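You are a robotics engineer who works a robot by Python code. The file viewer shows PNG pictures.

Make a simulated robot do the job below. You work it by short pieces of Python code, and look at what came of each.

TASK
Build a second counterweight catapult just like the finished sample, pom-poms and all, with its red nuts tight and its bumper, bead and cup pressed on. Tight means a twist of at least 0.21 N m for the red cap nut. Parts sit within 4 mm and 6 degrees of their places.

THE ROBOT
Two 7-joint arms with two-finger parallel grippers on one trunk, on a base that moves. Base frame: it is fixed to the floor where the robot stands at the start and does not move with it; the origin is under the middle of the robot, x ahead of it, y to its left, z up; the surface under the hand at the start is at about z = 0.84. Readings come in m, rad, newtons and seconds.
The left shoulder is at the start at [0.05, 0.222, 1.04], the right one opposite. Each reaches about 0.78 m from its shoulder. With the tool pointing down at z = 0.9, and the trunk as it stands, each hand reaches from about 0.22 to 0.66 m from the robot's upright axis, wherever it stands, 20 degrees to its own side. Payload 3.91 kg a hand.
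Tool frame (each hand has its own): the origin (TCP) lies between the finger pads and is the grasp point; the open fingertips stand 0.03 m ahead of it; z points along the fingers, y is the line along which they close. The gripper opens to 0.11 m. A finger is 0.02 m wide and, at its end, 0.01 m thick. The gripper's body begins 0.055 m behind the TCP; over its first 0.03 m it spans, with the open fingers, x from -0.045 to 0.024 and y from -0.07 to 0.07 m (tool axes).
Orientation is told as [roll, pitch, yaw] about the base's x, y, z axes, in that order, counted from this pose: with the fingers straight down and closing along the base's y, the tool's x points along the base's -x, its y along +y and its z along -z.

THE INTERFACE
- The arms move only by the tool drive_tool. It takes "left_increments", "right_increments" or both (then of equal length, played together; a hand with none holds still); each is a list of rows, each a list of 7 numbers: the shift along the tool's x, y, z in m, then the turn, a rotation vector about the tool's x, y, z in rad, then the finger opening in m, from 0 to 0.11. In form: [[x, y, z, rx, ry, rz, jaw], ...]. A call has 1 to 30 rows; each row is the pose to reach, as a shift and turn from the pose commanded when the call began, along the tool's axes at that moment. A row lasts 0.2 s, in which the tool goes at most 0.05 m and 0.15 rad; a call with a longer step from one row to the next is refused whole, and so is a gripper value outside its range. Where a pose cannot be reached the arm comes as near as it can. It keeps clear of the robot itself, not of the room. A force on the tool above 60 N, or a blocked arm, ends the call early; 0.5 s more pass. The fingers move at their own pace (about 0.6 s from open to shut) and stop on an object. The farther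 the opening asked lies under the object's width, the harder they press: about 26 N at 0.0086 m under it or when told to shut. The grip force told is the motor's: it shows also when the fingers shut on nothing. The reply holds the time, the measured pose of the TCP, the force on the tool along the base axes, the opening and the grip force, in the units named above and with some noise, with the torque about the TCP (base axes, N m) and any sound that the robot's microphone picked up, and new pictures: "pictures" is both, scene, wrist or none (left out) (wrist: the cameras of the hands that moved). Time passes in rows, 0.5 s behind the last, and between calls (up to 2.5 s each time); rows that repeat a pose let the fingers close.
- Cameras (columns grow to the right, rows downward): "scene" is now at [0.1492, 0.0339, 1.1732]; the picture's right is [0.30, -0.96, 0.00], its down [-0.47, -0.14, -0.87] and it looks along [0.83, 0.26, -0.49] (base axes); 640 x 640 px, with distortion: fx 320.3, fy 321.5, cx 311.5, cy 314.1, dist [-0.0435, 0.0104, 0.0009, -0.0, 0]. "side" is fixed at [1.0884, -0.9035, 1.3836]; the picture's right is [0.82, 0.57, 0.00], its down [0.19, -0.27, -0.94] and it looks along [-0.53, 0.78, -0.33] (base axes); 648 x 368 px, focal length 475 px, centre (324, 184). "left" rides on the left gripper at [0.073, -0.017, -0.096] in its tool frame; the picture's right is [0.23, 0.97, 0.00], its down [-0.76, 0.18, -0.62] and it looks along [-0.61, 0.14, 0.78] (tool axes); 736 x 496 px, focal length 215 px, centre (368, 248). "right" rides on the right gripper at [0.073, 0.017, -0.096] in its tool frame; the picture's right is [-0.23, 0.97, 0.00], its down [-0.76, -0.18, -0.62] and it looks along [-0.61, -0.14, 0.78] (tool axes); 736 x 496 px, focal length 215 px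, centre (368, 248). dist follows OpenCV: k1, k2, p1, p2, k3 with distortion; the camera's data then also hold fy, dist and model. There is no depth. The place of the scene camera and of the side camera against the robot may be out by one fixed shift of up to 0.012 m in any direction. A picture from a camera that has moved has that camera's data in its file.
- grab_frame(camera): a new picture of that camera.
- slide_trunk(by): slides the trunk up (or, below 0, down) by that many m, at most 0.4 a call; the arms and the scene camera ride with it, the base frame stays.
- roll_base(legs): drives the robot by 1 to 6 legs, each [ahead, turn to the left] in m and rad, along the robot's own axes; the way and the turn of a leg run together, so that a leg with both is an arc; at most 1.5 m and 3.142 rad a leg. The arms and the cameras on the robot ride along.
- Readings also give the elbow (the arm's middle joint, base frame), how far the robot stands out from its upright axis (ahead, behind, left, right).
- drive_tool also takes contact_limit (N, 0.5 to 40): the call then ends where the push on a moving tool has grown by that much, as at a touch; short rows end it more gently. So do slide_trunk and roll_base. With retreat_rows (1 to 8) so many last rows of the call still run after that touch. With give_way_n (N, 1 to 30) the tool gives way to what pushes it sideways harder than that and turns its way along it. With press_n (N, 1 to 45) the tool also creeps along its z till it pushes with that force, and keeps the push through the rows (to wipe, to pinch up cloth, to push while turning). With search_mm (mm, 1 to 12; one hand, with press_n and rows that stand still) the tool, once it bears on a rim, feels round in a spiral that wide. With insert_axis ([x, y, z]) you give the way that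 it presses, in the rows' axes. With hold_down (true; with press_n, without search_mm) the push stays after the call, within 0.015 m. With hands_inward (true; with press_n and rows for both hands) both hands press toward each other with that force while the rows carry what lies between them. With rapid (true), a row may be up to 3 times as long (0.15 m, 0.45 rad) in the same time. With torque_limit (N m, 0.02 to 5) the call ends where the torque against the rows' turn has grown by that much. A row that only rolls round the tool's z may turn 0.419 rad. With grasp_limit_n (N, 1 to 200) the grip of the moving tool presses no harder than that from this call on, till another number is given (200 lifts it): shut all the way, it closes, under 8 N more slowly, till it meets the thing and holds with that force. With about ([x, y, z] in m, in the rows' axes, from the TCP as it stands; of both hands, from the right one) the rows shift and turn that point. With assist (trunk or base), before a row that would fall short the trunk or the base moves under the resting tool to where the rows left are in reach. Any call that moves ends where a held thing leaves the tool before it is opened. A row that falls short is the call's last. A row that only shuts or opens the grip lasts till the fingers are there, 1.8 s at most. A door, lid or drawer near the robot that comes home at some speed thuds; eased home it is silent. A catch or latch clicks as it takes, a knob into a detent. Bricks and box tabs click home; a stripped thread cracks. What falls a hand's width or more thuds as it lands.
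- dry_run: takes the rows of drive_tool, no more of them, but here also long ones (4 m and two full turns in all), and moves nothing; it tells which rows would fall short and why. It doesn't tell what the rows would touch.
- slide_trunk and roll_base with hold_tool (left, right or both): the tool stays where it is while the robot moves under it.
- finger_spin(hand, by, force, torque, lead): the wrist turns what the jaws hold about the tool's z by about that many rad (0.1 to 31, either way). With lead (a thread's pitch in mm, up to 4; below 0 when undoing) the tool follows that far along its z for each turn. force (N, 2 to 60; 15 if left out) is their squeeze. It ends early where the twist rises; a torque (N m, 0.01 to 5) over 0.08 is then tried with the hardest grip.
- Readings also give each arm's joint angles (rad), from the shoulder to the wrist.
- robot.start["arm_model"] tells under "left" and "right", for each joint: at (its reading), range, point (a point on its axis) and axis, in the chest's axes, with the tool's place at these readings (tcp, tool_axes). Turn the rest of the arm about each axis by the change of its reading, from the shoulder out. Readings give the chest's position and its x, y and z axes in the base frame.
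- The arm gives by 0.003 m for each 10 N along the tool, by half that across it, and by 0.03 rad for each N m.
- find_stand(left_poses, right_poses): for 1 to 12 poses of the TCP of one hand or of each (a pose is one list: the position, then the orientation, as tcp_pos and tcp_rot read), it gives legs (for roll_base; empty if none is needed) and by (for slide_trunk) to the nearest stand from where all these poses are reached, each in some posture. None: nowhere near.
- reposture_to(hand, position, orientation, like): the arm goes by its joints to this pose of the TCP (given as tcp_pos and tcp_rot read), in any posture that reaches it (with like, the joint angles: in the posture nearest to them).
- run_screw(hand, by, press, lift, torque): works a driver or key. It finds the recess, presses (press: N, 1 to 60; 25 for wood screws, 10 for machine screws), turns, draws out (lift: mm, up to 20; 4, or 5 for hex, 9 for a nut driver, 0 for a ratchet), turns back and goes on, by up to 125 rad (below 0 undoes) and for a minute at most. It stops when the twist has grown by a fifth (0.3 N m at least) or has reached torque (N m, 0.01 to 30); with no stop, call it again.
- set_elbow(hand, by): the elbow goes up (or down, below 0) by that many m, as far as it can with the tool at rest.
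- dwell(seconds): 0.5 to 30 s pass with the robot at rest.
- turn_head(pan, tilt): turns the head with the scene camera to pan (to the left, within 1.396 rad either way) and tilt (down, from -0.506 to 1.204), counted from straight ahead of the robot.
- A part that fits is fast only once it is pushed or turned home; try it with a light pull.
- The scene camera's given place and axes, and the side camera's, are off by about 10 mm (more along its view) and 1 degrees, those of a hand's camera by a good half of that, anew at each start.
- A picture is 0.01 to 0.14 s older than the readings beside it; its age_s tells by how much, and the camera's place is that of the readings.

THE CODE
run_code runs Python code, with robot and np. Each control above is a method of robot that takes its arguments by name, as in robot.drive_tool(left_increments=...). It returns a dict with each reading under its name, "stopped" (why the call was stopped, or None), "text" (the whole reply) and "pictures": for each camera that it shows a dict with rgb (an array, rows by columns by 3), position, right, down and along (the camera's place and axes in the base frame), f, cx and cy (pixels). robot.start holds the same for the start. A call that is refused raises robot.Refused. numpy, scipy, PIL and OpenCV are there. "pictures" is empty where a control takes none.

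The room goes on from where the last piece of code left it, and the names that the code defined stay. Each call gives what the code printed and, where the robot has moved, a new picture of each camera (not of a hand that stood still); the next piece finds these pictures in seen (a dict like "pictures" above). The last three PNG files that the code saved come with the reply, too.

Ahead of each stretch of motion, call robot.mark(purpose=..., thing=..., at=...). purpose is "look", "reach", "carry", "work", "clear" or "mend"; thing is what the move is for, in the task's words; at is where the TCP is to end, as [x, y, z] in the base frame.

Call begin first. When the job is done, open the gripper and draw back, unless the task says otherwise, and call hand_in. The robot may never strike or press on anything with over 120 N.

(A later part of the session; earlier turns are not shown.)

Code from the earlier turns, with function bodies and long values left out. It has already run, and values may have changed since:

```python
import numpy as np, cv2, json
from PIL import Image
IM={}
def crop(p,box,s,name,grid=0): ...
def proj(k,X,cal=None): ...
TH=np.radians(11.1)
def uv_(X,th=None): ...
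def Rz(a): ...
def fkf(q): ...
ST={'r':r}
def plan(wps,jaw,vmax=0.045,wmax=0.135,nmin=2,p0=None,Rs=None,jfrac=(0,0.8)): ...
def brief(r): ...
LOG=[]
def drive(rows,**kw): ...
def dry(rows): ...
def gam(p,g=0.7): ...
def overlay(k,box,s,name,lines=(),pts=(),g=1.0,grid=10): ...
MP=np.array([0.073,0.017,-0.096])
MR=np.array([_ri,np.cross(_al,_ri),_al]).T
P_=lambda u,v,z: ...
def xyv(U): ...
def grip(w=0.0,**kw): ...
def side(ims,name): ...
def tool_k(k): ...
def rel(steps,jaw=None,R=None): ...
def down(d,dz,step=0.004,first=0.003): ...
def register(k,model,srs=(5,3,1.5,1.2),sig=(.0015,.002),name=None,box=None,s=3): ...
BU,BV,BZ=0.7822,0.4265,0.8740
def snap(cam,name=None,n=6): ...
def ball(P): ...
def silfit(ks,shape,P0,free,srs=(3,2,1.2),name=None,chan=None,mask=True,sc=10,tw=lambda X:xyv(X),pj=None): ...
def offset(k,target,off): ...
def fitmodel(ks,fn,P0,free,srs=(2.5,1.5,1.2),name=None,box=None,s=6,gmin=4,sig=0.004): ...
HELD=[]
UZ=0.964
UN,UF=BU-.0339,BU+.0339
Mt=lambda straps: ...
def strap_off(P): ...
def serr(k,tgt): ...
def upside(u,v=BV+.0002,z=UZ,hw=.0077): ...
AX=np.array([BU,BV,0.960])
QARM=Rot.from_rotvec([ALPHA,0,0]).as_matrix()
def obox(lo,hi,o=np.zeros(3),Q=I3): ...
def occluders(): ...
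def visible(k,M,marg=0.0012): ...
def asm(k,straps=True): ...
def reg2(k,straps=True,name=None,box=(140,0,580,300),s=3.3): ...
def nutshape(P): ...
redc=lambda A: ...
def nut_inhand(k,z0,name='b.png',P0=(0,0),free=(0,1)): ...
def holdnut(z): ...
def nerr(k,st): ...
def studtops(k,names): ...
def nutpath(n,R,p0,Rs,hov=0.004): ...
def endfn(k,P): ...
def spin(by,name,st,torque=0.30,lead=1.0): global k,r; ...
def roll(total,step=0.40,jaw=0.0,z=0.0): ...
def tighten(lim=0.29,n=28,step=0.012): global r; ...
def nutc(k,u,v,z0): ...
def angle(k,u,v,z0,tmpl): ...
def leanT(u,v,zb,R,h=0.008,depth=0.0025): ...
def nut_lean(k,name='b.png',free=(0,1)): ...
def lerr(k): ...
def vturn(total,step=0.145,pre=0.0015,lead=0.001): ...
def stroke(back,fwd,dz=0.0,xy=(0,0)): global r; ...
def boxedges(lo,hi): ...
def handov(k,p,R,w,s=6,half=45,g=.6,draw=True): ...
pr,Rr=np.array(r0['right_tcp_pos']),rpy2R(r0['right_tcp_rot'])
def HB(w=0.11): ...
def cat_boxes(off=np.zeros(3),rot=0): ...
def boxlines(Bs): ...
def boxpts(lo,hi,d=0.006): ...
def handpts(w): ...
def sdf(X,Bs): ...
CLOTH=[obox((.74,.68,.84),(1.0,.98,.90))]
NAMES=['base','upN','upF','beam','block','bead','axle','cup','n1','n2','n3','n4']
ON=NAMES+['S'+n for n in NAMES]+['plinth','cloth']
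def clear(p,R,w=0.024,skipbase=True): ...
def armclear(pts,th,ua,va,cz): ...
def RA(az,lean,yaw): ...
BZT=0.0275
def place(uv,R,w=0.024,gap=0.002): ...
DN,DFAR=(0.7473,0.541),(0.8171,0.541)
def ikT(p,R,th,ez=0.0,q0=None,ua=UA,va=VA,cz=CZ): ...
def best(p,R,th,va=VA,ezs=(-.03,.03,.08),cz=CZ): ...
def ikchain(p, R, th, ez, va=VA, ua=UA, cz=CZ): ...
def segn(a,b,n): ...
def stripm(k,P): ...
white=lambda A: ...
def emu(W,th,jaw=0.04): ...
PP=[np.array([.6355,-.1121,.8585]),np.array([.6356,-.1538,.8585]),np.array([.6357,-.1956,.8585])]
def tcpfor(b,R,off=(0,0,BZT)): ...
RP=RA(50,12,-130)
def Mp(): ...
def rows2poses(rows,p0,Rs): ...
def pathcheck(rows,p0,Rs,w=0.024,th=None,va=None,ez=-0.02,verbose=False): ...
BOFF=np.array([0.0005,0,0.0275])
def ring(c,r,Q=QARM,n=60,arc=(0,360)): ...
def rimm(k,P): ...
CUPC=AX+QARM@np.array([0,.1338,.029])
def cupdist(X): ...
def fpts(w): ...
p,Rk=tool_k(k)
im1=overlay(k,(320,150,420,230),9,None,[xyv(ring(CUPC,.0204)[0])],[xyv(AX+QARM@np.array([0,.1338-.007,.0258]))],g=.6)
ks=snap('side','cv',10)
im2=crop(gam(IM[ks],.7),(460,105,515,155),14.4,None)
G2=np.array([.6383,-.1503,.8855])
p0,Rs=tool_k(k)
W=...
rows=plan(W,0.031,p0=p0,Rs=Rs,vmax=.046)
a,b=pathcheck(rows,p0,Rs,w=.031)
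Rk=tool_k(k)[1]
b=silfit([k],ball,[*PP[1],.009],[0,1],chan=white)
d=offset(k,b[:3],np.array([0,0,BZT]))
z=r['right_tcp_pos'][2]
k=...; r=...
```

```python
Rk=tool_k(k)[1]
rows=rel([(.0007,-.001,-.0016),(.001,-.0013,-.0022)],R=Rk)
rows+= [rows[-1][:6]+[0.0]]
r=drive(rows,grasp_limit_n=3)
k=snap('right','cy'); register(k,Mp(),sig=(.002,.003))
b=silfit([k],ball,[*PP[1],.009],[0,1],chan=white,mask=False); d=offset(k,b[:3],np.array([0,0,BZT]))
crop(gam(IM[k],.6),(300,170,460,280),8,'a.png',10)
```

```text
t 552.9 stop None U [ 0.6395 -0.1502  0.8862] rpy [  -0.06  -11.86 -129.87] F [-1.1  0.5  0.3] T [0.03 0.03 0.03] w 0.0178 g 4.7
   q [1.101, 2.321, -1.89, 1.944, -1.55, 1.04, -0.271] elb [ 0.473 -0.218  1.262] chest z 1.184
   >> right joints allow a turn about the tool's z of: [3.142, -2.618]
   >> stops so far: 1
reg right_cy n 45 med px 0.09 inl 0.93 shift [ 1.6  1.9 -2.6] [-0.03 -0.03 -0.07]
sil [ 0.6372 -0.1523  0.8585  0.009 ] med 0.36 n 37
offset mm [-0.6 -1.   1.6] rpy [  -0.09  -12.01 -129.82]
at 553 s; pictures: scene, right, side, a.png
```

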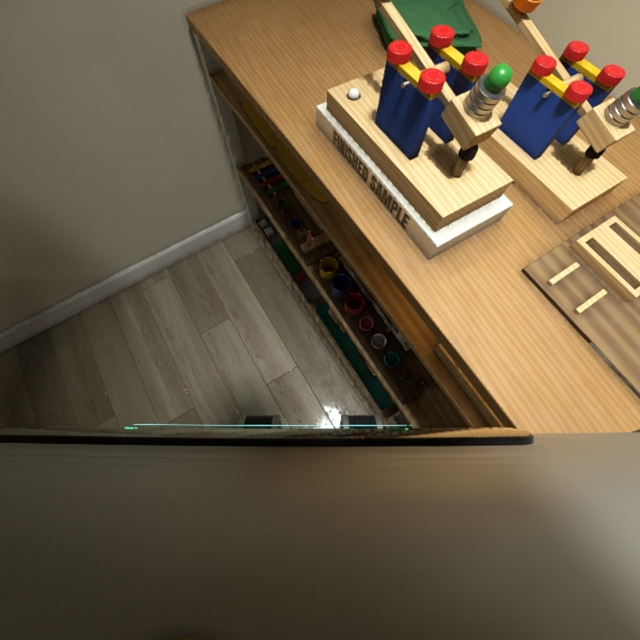

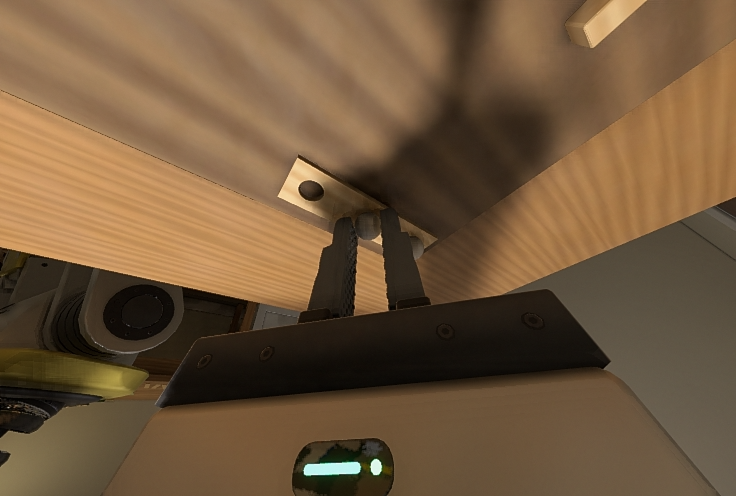

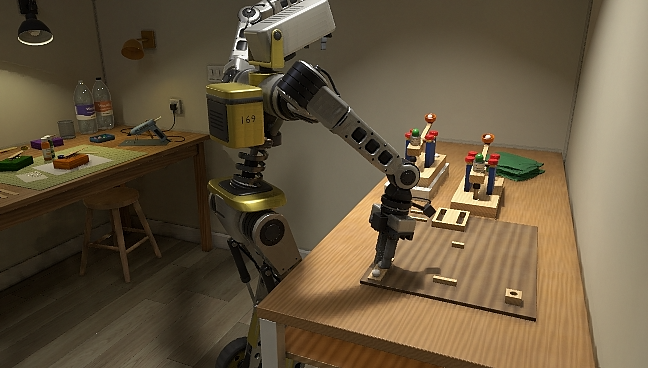

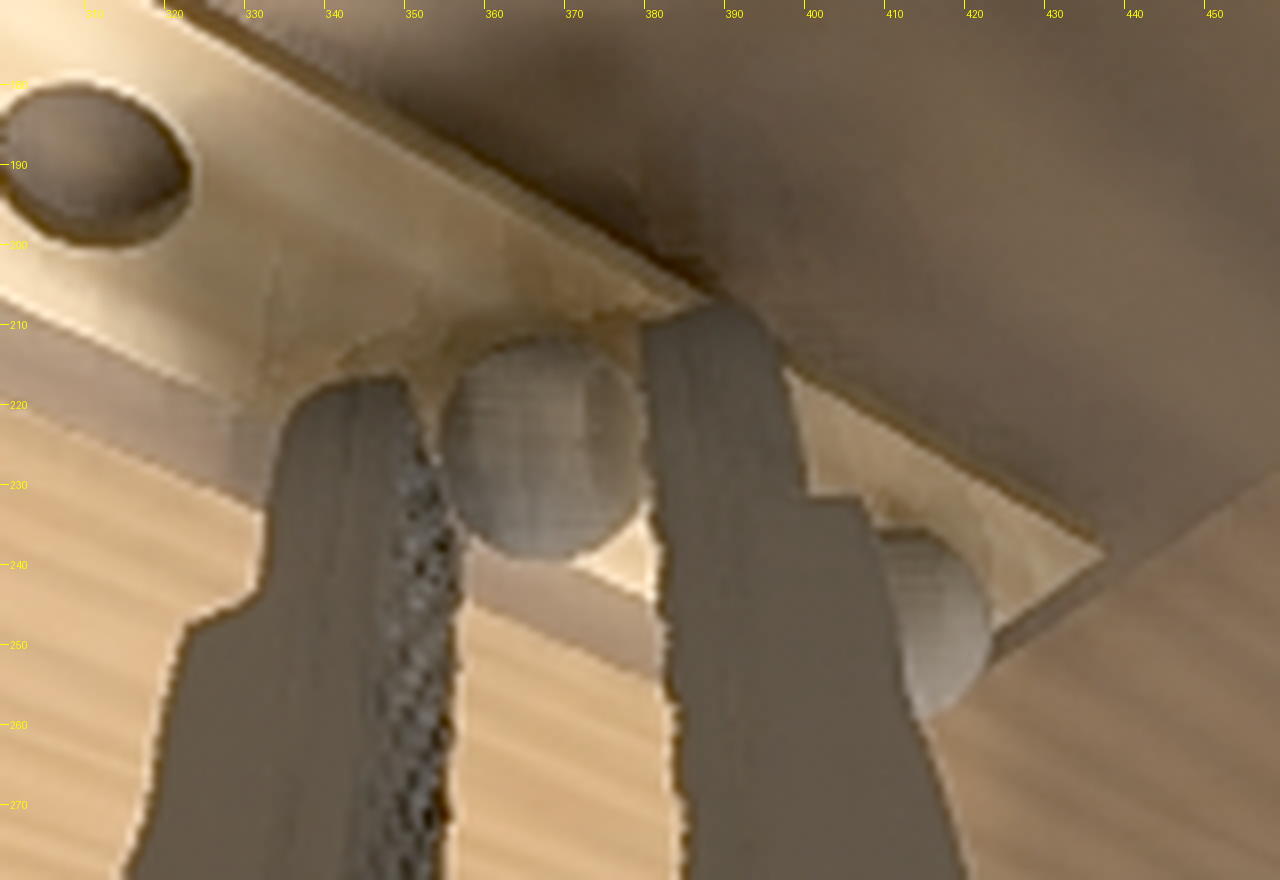

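```python
# refine the sample's place from the recent hand pictures
def sampm(k,P):
    Q=Rz(P[3]); c=np.array([BU,BV,0]); o=np.array(P[:3]); out=[]
    C=[(BU-.0647,BV-.1494,BZ),(BU+.0647,BV-.1494,BZ),(BU+.0647,BV+.1494,BZ),(BU-.0647,BV+.1494,BZ)]
    T=lambda X:(np.array(X)-c)@Q.T+c+o
    if k=='right_cn': out+=[segn(T(C[0]),T(C[1]),25),segn(T(C[1]),T(np.array(C[1])+[0,.2,0]),25),segn(T(C[0]),T(np.array(C[0])+[0,.08,0]),12)]
    else:
        out+=[segn(T(C[2]),T(C[3]),20),segn(T(C[2]),T(np.array(C[2])-[0,.09,0]),15)]
        X,D=ring(CUPC,.0204,n=36,arc=(0,350)); 
        if k=='right_cv': out.append((T(X),D@Q.T))
    return out
SP=fitmodel(['right_cn','right_ct','right_cu'],sampm,[-.217,.0765,.04,0],range(4),srs=(2.5,1.5,1.2),sig=.003)
def sdf(X,Bs):
    D=[]
    for B in Bs:
        lo,hi,o,q=B[:4]; Y=(X-o)@q
        if len(B)>4:
            c=(lo+hi)/2; d=np.c_[np.hypot(Y[:,0]-c[0],Y[:,1]-c[1])-(hi[0]-lo[0])/2,np.maximum(lo[2]-Y[:,2],Y[:,2]-hi[2])]
        else: d=np.maximum(lo-Y,Y-hi)
        D.append(np.linalg.norm(np.maximum(d,0),axis=1)+np.minimum(d.max(1),0))
    return np.array(D)
def cat_boxes(off=np.zeros(3),rot=0):
    Q=Rz(rot); c=np.array([BU,BV,0]); out=[]
    L=[obox((BU-.0647,BV-.1494,.84),(BU+.0647,BV+.1494,BZ))]
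    for u in (UN,UF): L.append(obox((u-.0077,BV-.045,BZ),(u+.0077,BV+.045,UZ+.008)))
    L+=[obox((-.007,-.054,-.006),(.007,.172,.005),AX,QARM),obox((-.0207,-.109,-.006),(.0207,-.054,.023),AX,QARM),obox((-.016,-.093,.02),(.016,-.061,.078),AX,QARM)+('c',),
        obox((-.046,-.004,-.004),(.046,.004,.004),AX,QARM),obox((-.0205,.1133,.011),(.0205,.1543,.033),AX,QARM)+('c',)]
    for u in (UN,UF):
        for v in (.395,.459): L.append(obox((u-.015,v-.015,UZ+.008),(u+.015,v+.015,UZ+.022))+('c',))
    for B in L: lo,hi,o,q=B[:4]; out.append((lo,hi,Q@(o-c)+c+off,Q@q)+tuple(B[4:]))
    return out
OURS=cat_boxes(); SAMP=cat_boxes(SP[:3],SP[3])
OBS=OURS+SAMP+[obox((.47,.33,.84),(.645,.68,.88))]+CLOTH
side([overlay('right_cv',(90,200,330,380),4,None,boxlines([B[:4] for B in SAMP]),g=.8)],'a.png')
res=[]
for az in range(135,181,5):
    for lean in (26,28,30,32,34,36):
        for dy in (-15,-8,0,8,15):
            yaw=az-180+dy; R=RA(az,lean,yaw); p,zb=place(DN,R); D,fb=clear(p,R); o=np.argsort(D)[:3]
            res.append((D.min(),az,lean,yaw,[(ON[i],round(D[i]*1e3)) for i in o],zb,p))
res.sort(key=lambda r:-r[0])
for r_ in res[:22]:
    s=f'{r_[1:5]} zb{r_[5]:.4f}'
    for th in (80,86):
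        s+=f' | th{th}'
        for ez in (-.12,-.06,0):
            q,e,m,DA,X,d=ikT(r_[6],RA(*r_[1:4]),th,ez); s+=f' {DA.min()*1e3:.0f}{ON[DA.argmin()]}/m{m.min():.2f}'
        s+=f' d{d:.3f}'
    print(s)
```

```text
fit [-0.2123  0.0751  0.0411 -0.0117] med 0.08 n 130
(155, 30, -40, [('cup', 19), ('beam', 20), ('Sbase', 23)]) zb0.8876 | th80 -18Sbead/m0.11 20Sbead/m0.40 27Scup/m0.39 d0.544 | th86 -6Sbead/m0.21 22Sn4/m0.38 27Scup/m0.46 d0.526
(150, 30, -15, [('Sbase', 19), ('cup', 19), ('beam', 21)]) zb0.8876 | th80 -28Sbead/m0.02 18Sbead/m0.38 27Scup/m0.32 d0.553 | th86 -14Sbead/m0.18 24Sn4/m0.35 27Scup/m0.43 d0.535
(155, 30, -10, [('Sbase', 19), ('cup', 20), ('Sbeam', 23)]) zb0.8876 | th80 -18Sbead/m0.11 20Sbead/m0.40 27Scup/m0.39 d0.544 | th86 -6Sbead/m0.21 22Sn4/m0.38 27Scup/m0.46 d0.526
(155, 30, -25, [('cup', 19), ('Sbase', 19), ('Scup', 22)]) zb0.8849 | th80 -18Sbead/m0.12 19Sbead/m0.41 26Sn4/m0.37 d0.545 | th86 -7Sbead/m0.22 20Sn4/m0.38 26Scup/m0.45 d0.526
(150, 30, -22, [('Sbase', 19), ('cup', 19), ('beam', 21)]) zb0.8864 | th80 -28Sbead/m0.02 17Sbead/m0.39 27Scup/m0.31 d0.554 | th86 -14Sbead/m0.19 24Sn4/m0.36 27Scup/m0.42 d0.535
(155, 30, -17, [('Sbase', 19), ('cup', 20), ('beam', 23)]) zb0.8864 | th80 -18Sbead/m0.11 20Sbead/m0.40 27Scup/m0.39 d0.544 | th86 -6Sbead/m0.21 21Sn4/m0.38 27Scup/m0.45 d0.526
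(160, 28, -12, [('cup', 18), ('Sn4', 22), ('beam', 22)]) zb0.8861 | th80 -8Sbead/m0.19 23Sn4/m0.43 28Sn4/m0.45 d0.536 | th86 1Sbead/m0.24 24Sn4/m0.41 29Sn4/m0.49 d0.518
(155, 30, -33, [('cup', 18), ('Sbase', 21), ('Scup', 23)]) zb0.8864 | th80 -18Sbead/m0.11 20Sbead/m0.40 27Scup/m0.39 d0.544 | th86 -6Sbead/m0.21 21Sn4/m0.38 27Scup/m0.45 d0.526
(160, 30, -35, [('Sn4', 18), ('cup', 19), ('Sbase', 23)]) zb0.8876 | th80 -11Sbead/m0.17 20Sn4/m0.42 25Sn4/m0.44 d0.535 | th86 -2Sbead/m0.23 20Sn4/m0.40 25Sn4/m0.48 d0.517
(145, 30, -20, [('cup', 18), ('Sbase', 19), ('beam', 19)]) zb0.8876 | th80 -36Sbead/m-0.15 13Sbead/m0.37 30Scup/m0.21 d0.563 | th86 -22Sbead/m0.13 21Sbead/m0.33 30Scup/m0.38 d0.544
(150, 30, -30, [('cup', 17), ('Sbase', 19), ('beam', 22)]) zb0.8849 | th80 -28Sbead/m0.03 17Sbead/m0.39 27Scup/m0.30 d0.554 | th86 -14Sbead/m0.19 22Sn4/m0.36 27Scup/m0.41 d0.535
(165, 28, -30, [('Sn4', 17), ('cup', 17), ('beam', 23)]) zb0.8872 | th80 -3Sbead/m0.22 23Sn4/m0.46 26Sn4/m0.48 d0.527 | th86 5Sbead/m0.27 23Sn4/m0.44 26Sn4/m0.51 d0.509
(155, 28, -10, [('cup', 17), ('beam', 21), ('Sbeam', 21)]) zb0.8872 | th80 -15Sbead/m0.12 23Sbead/m0.41 33Sn4/m0.41 d0.544 | th86 -3Sbead/m0.21 27Sn4/m0.39 33Sn4/m0.48 d0.526
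(150, 30, -38, [('cup', 17), ('Sbase', 21), ('beam', 21)]) zb0.8864 | th80 -28Sbead/m0.02 17Sbead/m0.39 27Scup/m0.31 d0.554 | th86 -14Sbead/m0.19 24Sn4/m0.36 27Scup/m0.42 d0.535
(160, 28, -35, [('cup', 17), ('beam', 21), ('Sn4', 22)]) zb0.8872 | th80 -8Sbead/m0.18 24Sn4/m0.43 29Sn4/m0.45 d0.536 | th86 1Sbead/m0.24 25Sn4/m0.41 30Sn4/m0.50 d0.517
(160, 28, -20, [('cup', 17), ('Sn4', 21), ('beam', 21)]) zb0.8847 | th80 -8Sbead/m0.19 22Sn4/m0.44 27Sn4/m0.44 d0.536 | th86 1Sbead/m0.25 23Sn4/m0.42 28Sn4/m0.48 d0.518
(160, 30, -12, [('Sn4', 17), ('Sbase', 19), ('Sbeam', 21)]) zb0.8864 | th80 -11Sbead/m0.17 19Sn4/m0.43 24Sn4/m0.43 d0.535 | th86 -2Sbead/m0.24 19Sn4/m0.40 24Sn4/m0.48 d0.517
(160, 30, -20, [('Sn4', 17), ('Sbase', 19), ('cup', 20)]) zb0.8849 | th80 -11Sbead/m0.17 17Sn4/m0.43 23Sn4/m0.42 d0.536 | th86 -2Sbead/m0.24 18Sn4/m0.41 23Sn4/m0.47 d0.517
(160, 30, -5, [('SupF', 17), ('Sn4', 18), ('Sbase', 19)]) zb0.8876 | th80 -11Sbead/m0.17 20Sn4/m0.42 25Sn4/m0.44 d0.535 | th86 -2Sbead/m0.23 20Sn4/m0.40 25Sn4/m0.48 d0.517
(145, 30, -27, [('cup', 17), ('Sbase', 19), ('beam', 19)]) zb0.8864 | th80 -36Sbead/m-0.15 13Sbead/m0.37 30Scup/m0.19 d0.563 | th86 -23Sbead/m0.13 21Sbead/m0.34 30Scup/m0.37 d0.544
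(160, 30, -28, [('Sn4', 17), ('cup', 19), ('Sbase', 21)]) zb0.8864 | th80 -11Sbead/m0.17 19Sn4/m0.43 24Sn4/m0.43 d0.535 | th86 -2Sbead/m0.24 19Sn4/m0.40 24Sn4/m0.48 d0.517
(155, 28, -17, [('cup', 17), ('beam', 20), ('Sbase', 24)]) zb0.8861 | th80 -15Sbead/m0.13 23Sbead/m0.41 32Sn4/m0.40 d0.544 | th86 -3Sbead/m0.22 26Sn4/m0.39 32Sn4/m0.47 d0.526
at 553 s; pictures: a.png
```

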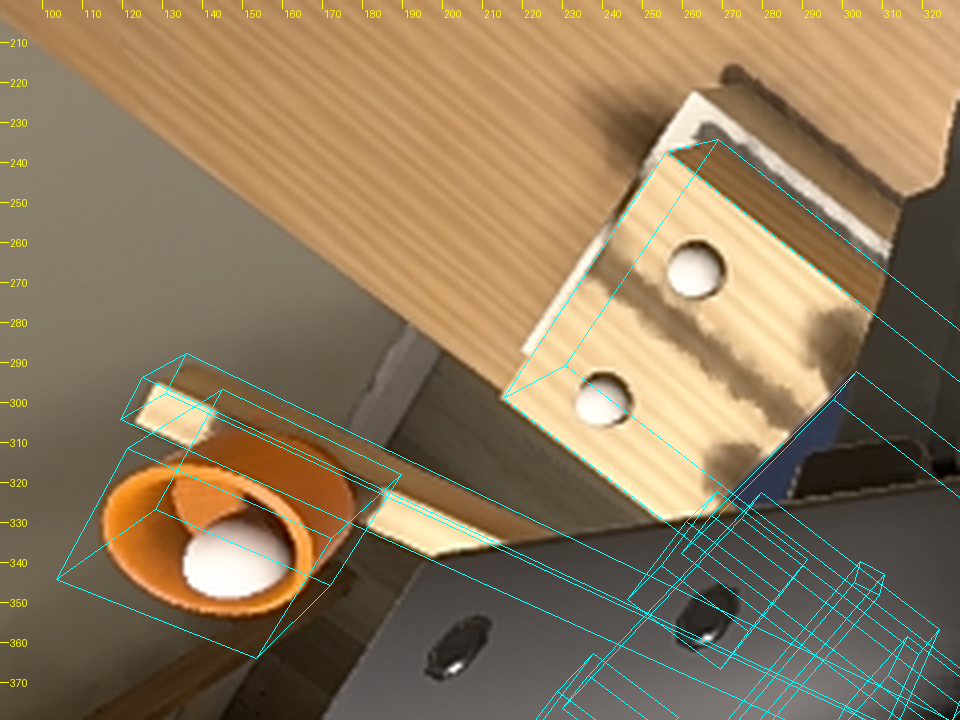

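```python
print(MP,MR)
CAMLO,CAMHI=np.array([-.017,-.017,-.040]),np.array([.017,.017,.003])
def camlines(p,R): return [(e@MR.T+MP)@R.T+p for e in boxedges(CAMLO,CAMHI)]
T=[]
for kk,kr_ in (('side_ct','right_ct'),('side_cv','right_cv'),('side_cu','right_cu')):
    p,R=tool_k(kr_); c=proj(kk,p+R@MP).astype(int); box=(c[0]-30,c[1]-30,c[0]+20,c[1]+20)
    T.append(np.vstack([np.array(overlay(kk,box,9,None,L,g=.6,grid=0)) for L in ([],camlines(p,R))]))
ks=snap('side','cy',10); p,R=tool_k(k); c=proj(ks,p+R@MP).astype(int); box=(c[0]-30,c[1]-30,c[0]+20,c[1]+20)
T.append(np.vstack([np.array(overlay(ks,box,9,None,L,g=.6,grid=0)) for L in ([],camlines(p,R))]))
Image.fromarray(np.hstack(T)).save('a.png')
overlay('scene0',(480,0,640,140),7,'b.png',camlines(pr,Rr)+[e@Rr.T+pr for e in boxedges(*HB()[4])],g=.6)
```

```text
[ 0.073  0.017 -0.096] [[-0.2275 -0.7618 -0.6065]
 [ 0.9738 -0.178  -0.1417]
 [ 0.     -0.6229  0.7823]]
at 553 s; pictures: a.png, b.png
```

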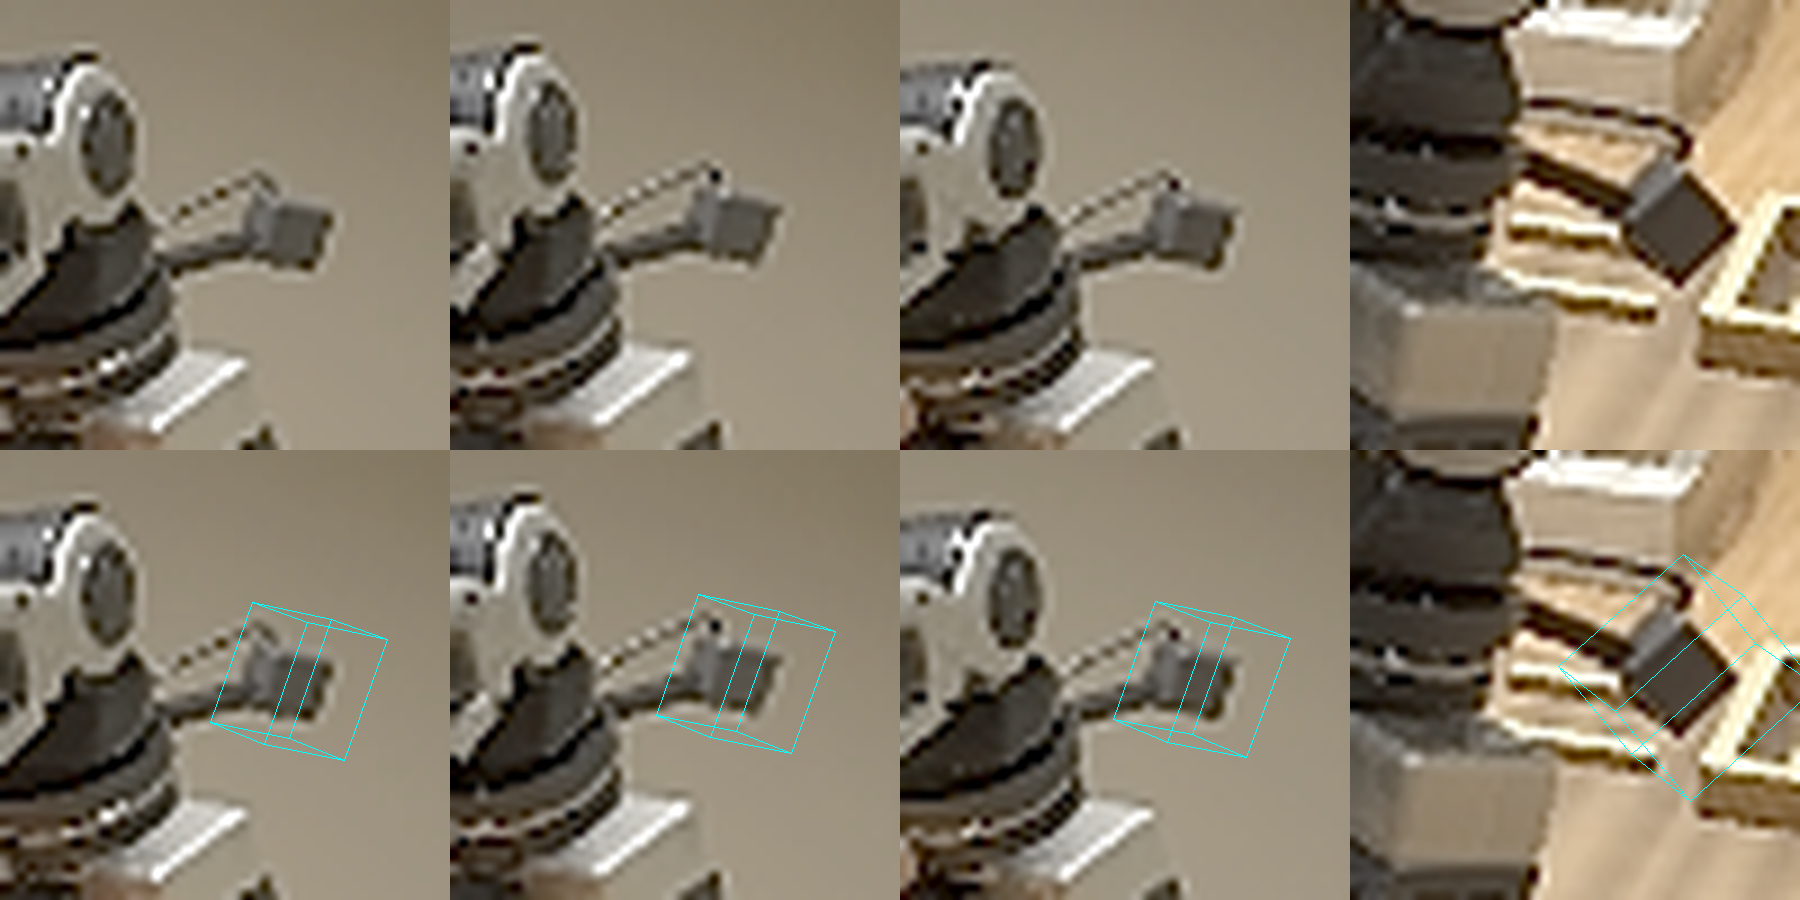

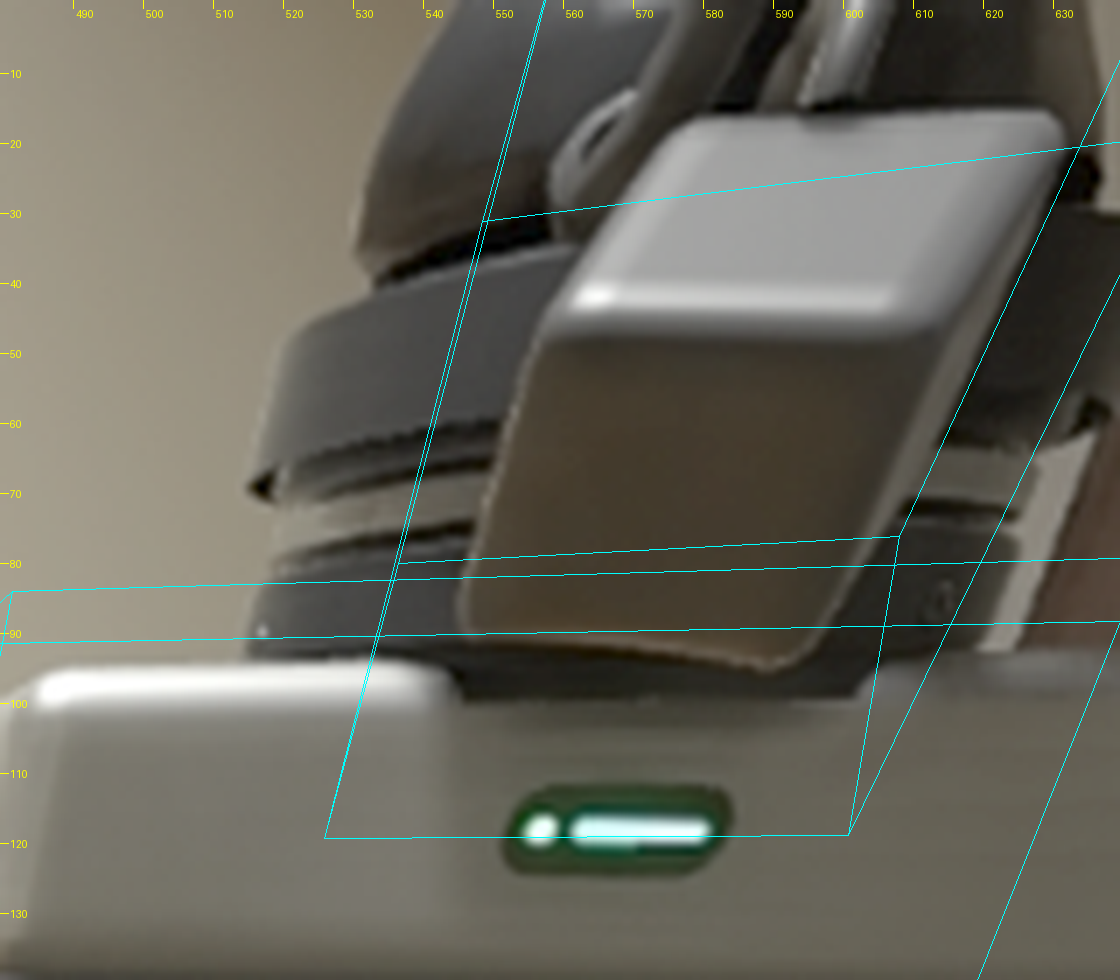

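```python
from scipy.optimize import minimize
def handpts(w):
    B=HB(w); F=np.vstack([boxpts(np.array(lo),np.array(hi)) for lo,hi in B[:4]]); H=np.vstack([boxpts(np.array(lo),np.array(hi),.008) for lo,hi in B[4:6]])
    t=np.linspace(0,2*np.pi,24,endpoint=False)
    C=np.vstack([np.c_[(.04 if z>-.165 else .045)*np.cos(t),(.04 if z>-.165 else .045)*np.sin(t),np.full(24,z)] for z in np.arange(-.106,-.225,-.01)])
    K=boxpts(np.array([-.013,-.013,-.029]),np.array([.013,.013,.002]),.007)@MR.T+MP
    Br=boxpts(np.array([.035,0,-.148]),np.array([.08,.026,-.112]),.009)
    return F,np.vstack([H,C,K,Br])
HP={}
SPOM=[obox((u+SP[0]-.01,.541+SP[1]-.01,.91),(u+SP[0]+.01,.541+SP[1]+.01,.930))+('c',) for u in (.7473,.8171)]
OBS=OURS+SAMP+[obox((.47,.33,.84),(.645,.68,.88))]+CLOTH+SPOM; ON=NAMES+['S'+n for n in NAMES]+['plinth','cloth','SpomN','SpomF']
def top3(D): return [(ON[i],round(D[i]*1e3)) for i in np.argsort(D)[:4]]
res=[]
for az in range(145,176,5):
    for lean in (28,30,32,34):
        for dy in (-8,0,8):
            yaw=az-180+dy; R=RA(az,lean,yaw); p,zb=place(DN,R); D,fb=clear(p,R); res.append((D.min(),az,lean,yaw,top3(D),zb,p))
res.sort(key=lambda r:-r[0])
for r_ in res[:10]: print(r_[1:6])
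RN=RA(155,30,-25); x0=np.array([0,0,155,30,-25.])
def posex(x,z): R=RA(*x[2:]); return tcpfor([DN[0]+x[0]*1e-3,DN[1]+x[1]*1e-3,z],R),R
NP=[]
for z in (.90,.92,.945,.97,1.0,1.03,1.06):
    f=lambda x:-min(clear(*posex(x,z))[0].min(),.035)*1e3+.004*((x-x0)**2*[1,1,1,2,1]).sum()
    so=minimize(f,x0+[-1,0,0,0,0],method='Nelder-Mead',options=dict(maxfev=260,initial_simplex=np.vstack([x0,x0+np.diag([-5,4,5,-3,5])]))); x0=so.x
    p,R=posex(x0,z); NP.append((z,x0.copy())); print(z,np.round(x0,1),np.round(p,3),top3(clear(p,R)[0]))
```

```text
(150, 30, -22, [('Scup', 19), ('cup', 19), ('SpomF', 19), ('beam', 21)], np.float64(0.8863793587712986))
(155, 30, -17, [('Scup', 18), ('cup', 20), ('SpomF', 20), ('Sn4', 22)], np.float64(0.8863793587712986))
(160, 28, -12, [('cup', 18), ('Sn4', 20), ('beam', 22), ('Sbeam', 25)], np.float64(0.8860597230364764))
(155, 30, -33, [('cup', 18), ('Scup', 18), ('Sn4', 22), ('SpomF', 24)], np.float64(0.8863793587712986))
(150, 30, -30, [('cup', 17), ('Scup', 18), ('SpomF', 21), ('beam', 22)], np.float64(0.88489711431703))
(155, 30, -25, [('Scup', 17), ('SpomF', 18), ('cup', 19), ('Sn4', 21)], np.float64(0.88489711431703))
(150, 30, -38, [('cup', 17), ('Scup', 19), ('beam', 21), ('SupF', 27)], np.float64(0.8863793587712986))
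(160, 28, -20, [('cup', 17), ('Sn4', 18), ('beam', 21), ('SpomF', 25)], np.float64(0.8846679797957241))
(145, 30, -27, [('cup', 17), ('beam', 19), ('Scup', 21), ('SpomF', 22)], np.float64(0.8863793587712986))
(155, 28, -17, [('cup', 17), ('beam', 20), ('Sn4', 25), ('SpomF', 25)], np.float64(0.8860597230364764))
0.9 [-16.1  18.9 132.8  29.6 -32. ] [0.722 0.57  0.924] [('cup', 27), ('Scup', 28), ('beam', 28), ('Sn4', 35)]
0.92 [-24.4  25.7 125.   31.  -40.2] [0.715 0.578 0.944] [('beam', 35), ('Scup', 35), ('cup', 35), ('Sbeam', 40)]
0.945 [-24.4  25.7 125.   31.  -40.2] [0.715 0.578 0.969] [('cup', 39), ('beam', 40), ('Sn4', 41), ('SupF', 41)]
0.97 [-27.8  26.5 125.3  31.  -39.1] [0.711 0.579 0.994] [('beam', 35), ('Sbeam', 38), ('Sn4', 39), ('cup', 39)]
1.0 [-34.5  30.4 125.3  30.7 -36.3] [0.705 0.583 1.024] [('cup', 35), ('Sbeam', 37), ('beam', 40), ('Scup', 42)]
1.03 [-34.5  30.4 125.3  30.7 -36.3] [0.705 0.583 1.054] [('cup', 37), ('beam', 47), ('Scup', 48), ('Sbeam', 57)]
1.06 [-34.5  30.4 125.3  30.7 -36.3] [0.705 0.583 1.084] [('cup', 49), ('Scup', 65), ('beam', 67), ('Sbeam', 82)]
at 553 s; pictures: none, as the robot has not moved
```

```python
out=[]
for r_ in LOG:
    if 'right_joint angles' not in r_: continue
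    q=np.array(r_['right_joint angles']); t,Rt,pts,ax=fkf(q); S,E,Wr=pts[1],pts[3],pts[5]; d=np.linalg.norm(Wr-S)
    n=(Wr-S)/d; e=(E-S)-n*((E-S)@n); upv=np.array([0,0,1.])-n*n[2]; upv/=np.linalg.norm(upv)
    sw=np.degrees(np.arcsin(e@upv/np.linalg.norm(e))); azr=np.degrees(np.arctan2(n[1],n[0]))
    if d>.46: out.append((round(r_['time_s']),round(d,3),round(Wr[2]-S[2],3),round(azr),round(sw),round(E[2],3),round(q[5],2)))
last=None
for o in out:
    if last is None or abs(o[1]-last[1])>.012 or abs(o[2]-last[2])>.03 or abs(o[4]-last[4])>6: print(o); last=o
```

```text
(22, np.float64(0.562), np.float64(-0.005), -71, -2, np.float64(-0.005), np.float64(1.41))
(24, np.float64(0.568), np.float64(-0.068), -71, 26, np.float64(-0.002), np.float64(1.15))
(29, np.float64(0.498), np.float64(-0.03), -15, 19, np.float64(0.035), np.float64(1.24))
(42, np.float64(0.532), np.float64(0.011), -16, 2, np.float64(0.01), np.float64(1.57))
(46, np.float64(0.532), np.float64(-0.029), -16, 4, np.float64(-0.007), np.float64(1.49))
(50, np.float64(0.532), np.float64(-0.06), -35, 7, np.float64(-0.016), np.float64(1.56))
(51, np.float64(0.538), np.float64(-0.092), -35, 9, np.float64(-0.029), np.float64(1.49))
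(58, np.float64(0.508), np.float64(-0.002), -72, -1, np.float64(-0.004), np.float64(1.78))
(63, np.float64(0.511), np.float64(-0.05), -71, 9, np.float64(-0.003), np.float64(1.6))
(71, np.float64(0.465), np.float64(0.0), -73, 0, np.float64(0.0), np.float64(1.58))
(75, np.float64(0.465), np.float64(-0.038), -73, 4, np.float64(-0.007), np.float64(1.47))
(78, np.float64(0.538), np.float64(-0.056), -59, 10, np.float64(-0.008), np.float64(1.39))
(79, np.float64(0.54), np.float64(-0.087), -59, 16, np.float64(-0.013), np.float64(1.3))
(83, np.float64(0.46), np.float64(-0.001), -73, -2, np.float64(-0.007), np.float64(1.59))
(90, np.float64(0.561), np.float64(-0.06), -36, 6, np.float64(-0.022), np.float64(1.27))
(91, np.float64(0.566), np.float64(-0.093), -36, 7, np.float64(-0.038), np.float64(1.2))
(108, np.float64(0.462), np.float64(-0.004), -74, 1, np.float64(0.001), np.float64(1.56))
(132, np.float64(0.548), np.float64(0.034), -40, -9, np.float64(0.001), np.float64(1.7))
(138, np.float64(0.547), np.float64(-0.013), -38, -5, np.float64(-0.015), np.float64(1.58))
(145, np.float64(0.493), np.float64(0.009), -34, -5, np.float64(-0.008), np.float64(1.63))
(152, np.float64(0.46), np.float64(-0.081), -101, 12, np.float64(-0.003), np.float64(1.36))
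(159, np.float64(0.485), np.float64(0.02), -42, -8, np.float64(-0.013), np.float64(1.7))
(167, np.float64(0.47), np.float64(-0.089), -59, 19, np.float64(0.011), np.float64(1.21))
(172, np.float64(0.537), np.float64(0.037), -40, -18, np.float64(-0.017), np.float64(1.77))
(178, np.float64(0.543), np.float64(-0.098), -77, 32, np.float64(0.009), np.float64(1.16))
(183, np.float64(0.485), np.float64(0.034), -35, -17, np.float64(-0.032), np.float64(1.82))
(193, np.float64(0.529), np.float64(0.038), -41, -25, np.float64(-0.033), np.float64(1.84))
(198, np.float64(0.528), np.float64(0.03), -41, -32, np.float64(-0.052), np.float64(1.88))
(295, np.float64(0.525), np.float64(0.026), -41, -20, np.float64(-0.033), np.float64(1.78))
(298, np.float64(0.578), np.float64(-0.093), -86, 53, np.float64(-0.006), np.float64(1.21))
(303, np.float64(0.57), np.float64(0.036), -36, -32, np.float64(-0.019), np.float64(1.8))
(308, np.float64(0.567), np.float64(0.031), -35, -40, np.float64(-0.034), np.float64(1.84))
(374, np.float64(0.564), np.float64(0.029), -35, -24, np.float64(-0.018), np.float64(1.74))
(406, np.float64(0.565), np.float64(0.029), -35, -17, np.float64(-0.009), np.float64(1.71))
(410, np.float64(0.559), np.float64(-0.097), -102, 11, np.float64(-0.033), np.float64(1.34))
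(416, np.float64(0.518), np.float64(0.037), -31, -17, np.float64(-0.021), np.float64(1.78))
(468, np.float64(0.566), np.float64(-0.106), -95, 28, np.float64(-0.018), np.float64(1.1))
(482, np.float64(0.487), np.float64(0.019), -33, -18, np.float64(-0.041), np.float64(1.92))
(483, np.float64(0.475), np.float64(0.022), -37, -16, np.float64(-0.037), np.float64(1.79))
(528, np.float64(0.482), np.float64(0.086), -37, -27, np.float64(-0.03), np.float64(2.0))
(543, np.float64(0.549), np.float64(0.068), -9, -33, np.float64(-0.021), np.float64(1.46))
(546, np.float64(0.534), np.float64(0.08), -10, -32, np.float64(-0.023), np.float64(1.51))
at 553 s; pictures: none, as the robot has not moved
```

```python
pN,zb=place(DN,RN)
robot.mark(purpose='carry',thing='pom-pom',at=[float(x) for x in xyv(pN)])
Rk=tool_k(k)[1]
r=drive(rel([(0,0,.003),(0,0,.012),(.003,.004,.035),(.008,.012,.065),(.012,.018,.085),(.013,.02,.09)],jaw=0.0,R=Rk))
if r['stopped'] is None and r['right_gripper_width']>.016:
    r=robot.roll_base(legs=[[0,float(np.radians(29))]]); ST['r']=r; brief(r)
    x,y,h=r['robot x, y, heading']; print(uv_([x,y,0]),np.degrees(h-TH))
    HELD[:]=[ball([0,0,.0275,.010])]
    k=snap('right','cz'); register(k,Mt([]),sig=(.003,.004),name='a.png',s=2)
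    print(uv_(tool_k(k)[0]))
```

```text
t 554.5 stop None U [ 0.6517 -0.1312  0.978 ] rpy [  -0.06  -11.86 -129.87] F [ 0.4 -0.1  0.2] T [ 0.    0.01 -0.02] w 0.0178 g 4.4
   q [1.044, 2.433, -1.566, 2.002, -1.401, 1.297, -0.309] elb [ 0.446 -0.22   1.291] chest z 1.1839
   >> right joints allow a turn about the tool's z of: [4.887, -2.618]
   >> stops so far: 1
t 556.5 stop None U [0.7099 0.1483 0.9778] rpy [  -0.06  -11.86 -100.42] F [-0.5  0.2  0.4] T [0.   0.02 0.  ] w 0.0178 g 4.7
   q [1.042, 2.433, -1.567, 2.004, -1.401, 1.295, -0.307] elb [ 0.576 -0.028  1.29 ] chest z 1.1839
   >> stops so far: 1
[0.1465 0.117  0.    ] 88.30817745519784
reg right_cz n 136 med px 0.25 inl 0.85 shift [-1.1  2.4 -3.7] [-0.23 -0.08 -0.12]
[0.7091 0.1498 0.9762]
at 556 s; pictures: scene, right, left, side, a.png
```

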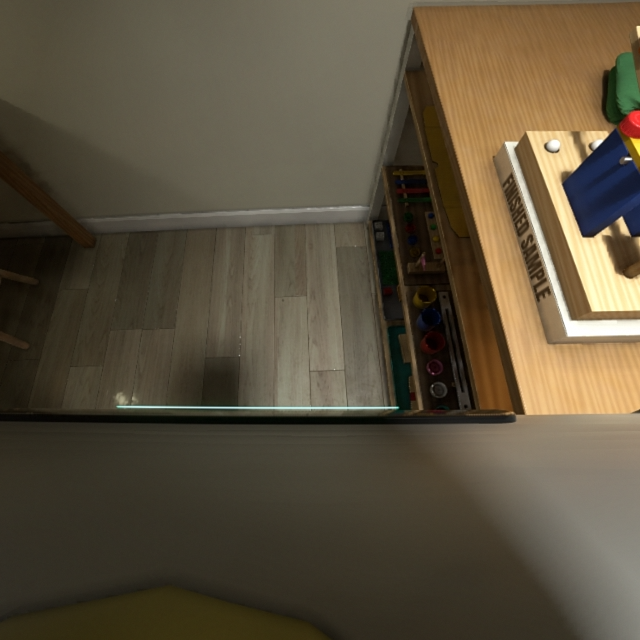

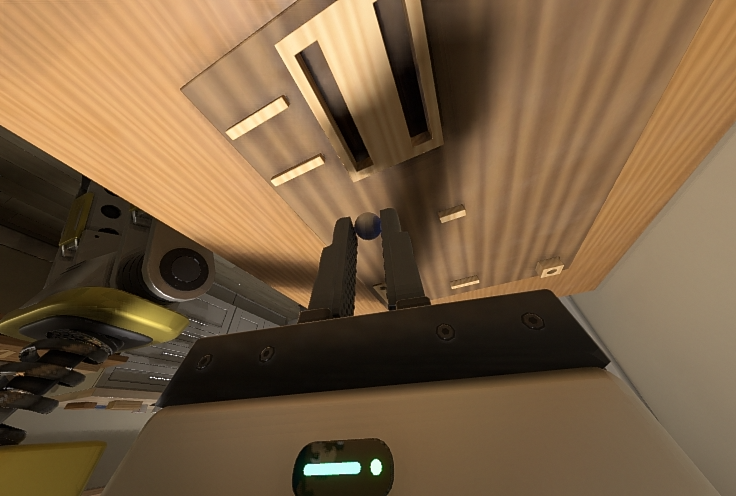

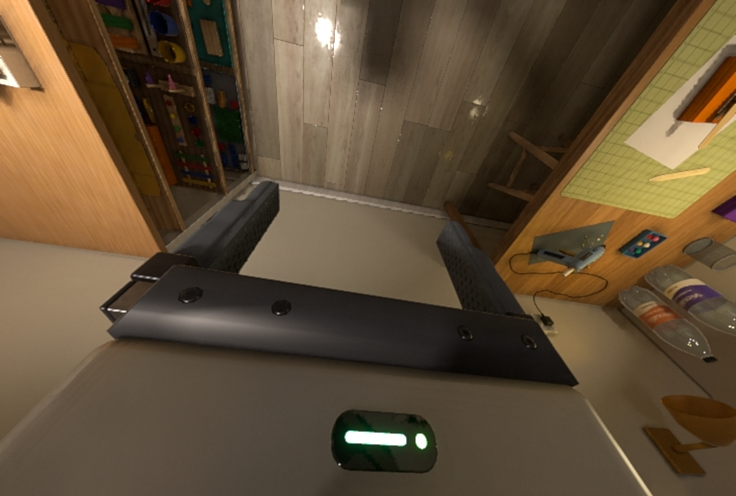

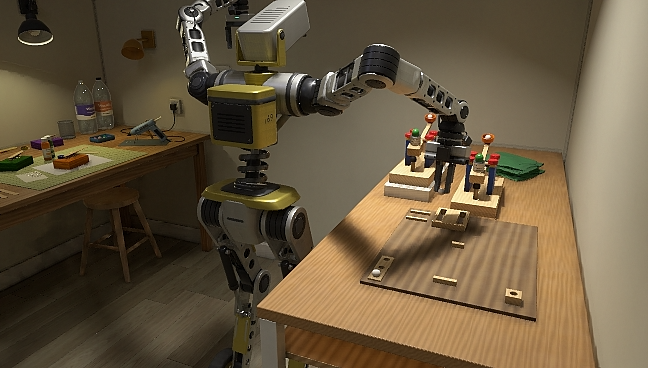

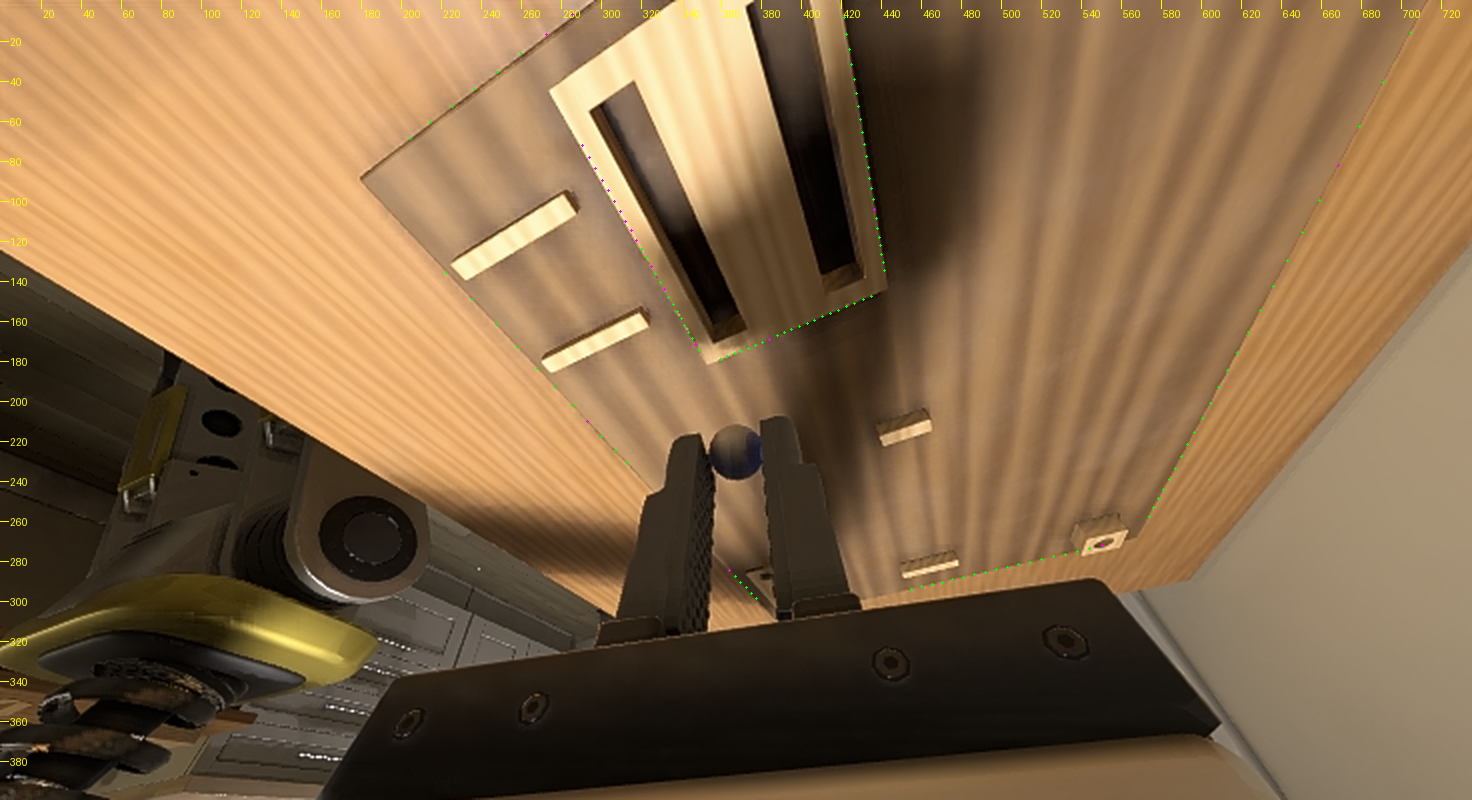

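```python
p0,Rs=tool_k(k)
def wp(b,az,lean,yaw): R=RA(az,lean,yaw); return xyv(tcpfor(b,R,BOFF)),R
W=[wp((.700,.30,1.005),110,14,-72),wp((.700,.45,1.025),135,22,-45),wp((.713,.545,1.005),142,28,-34),wp((.725,.558,.955),143,30,-32),wp((.729,.556,.935),144,30,-31)]
rows=plan(W,0.0,p0=p0,Rs=Rs,vmax=.038)
a,b=pathcheck(rows,p0,Rs,w=.018,ez=-.04,verbose=True); d=dry(rows)
```

```text
0 [0.708 0.161 0.981] 73 bead base 135.6 arm 163 bead d0.347
1 [0.706 0.185 0.992] 68 bead base 123.8 arm 160 bead d0.345
2 [0.703 0.218 1.006] 68 bead base 113.4 arm 159 bead d0.346
3 [0.701 0.252 1.018] 60 bead base 112.5 arm 163 bead d0.351
4 [0.699 0.286 1.028] 53 bead base 120.3 arm 160 Sbead d0.360
5 [0.697 0.321 1.035] 44 bead base 127.4 arm 150 Sbead d0.372
6 [0.695 0.356 1.041] 38 n1 base 133.7 arm 140 Sbead d0.386
7 [0.693 0.392 1.046] 35 n1 base 139.0 arm 130 Sbead d0.403
8 [0.692 0.427 1.05 ] 43 n2 base 142.6 arm 118 Sbead d0.424
9 [0.693 0.463 1.051] 40 n2 base 143.4 arm 105 Sbead d0.448
10 [0.697 0.499 1.047] 46 n2 base 139.7 arm 90 Sbead d0.475
11 [0.7   0.533 1.039] 24 Scup base 131.6 arm 68 Sbead d0.503
12 [0.706 0.559 1.018] 13 Scup base 110.2 arm 51 Sbead d0.526
13 [0.713 0.566 0.987] 14 Scup base 79.5 arm 44 Sbead d0.536
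14 [0.717 0.565 0.967] 11 Scup base 59.7 arm 41 Sbead d0.537
15 [0.718 0.564 0.959] 10 Scup base 51.5 arm 37 Scup d0.537
hand (np.float64(0.0099), 'Scup', 15) arm (np.float64(0.0371), 'Scup', 15) rows 16
dry: 16 every row is in reach
at 556 s; pictures: scene, side
```

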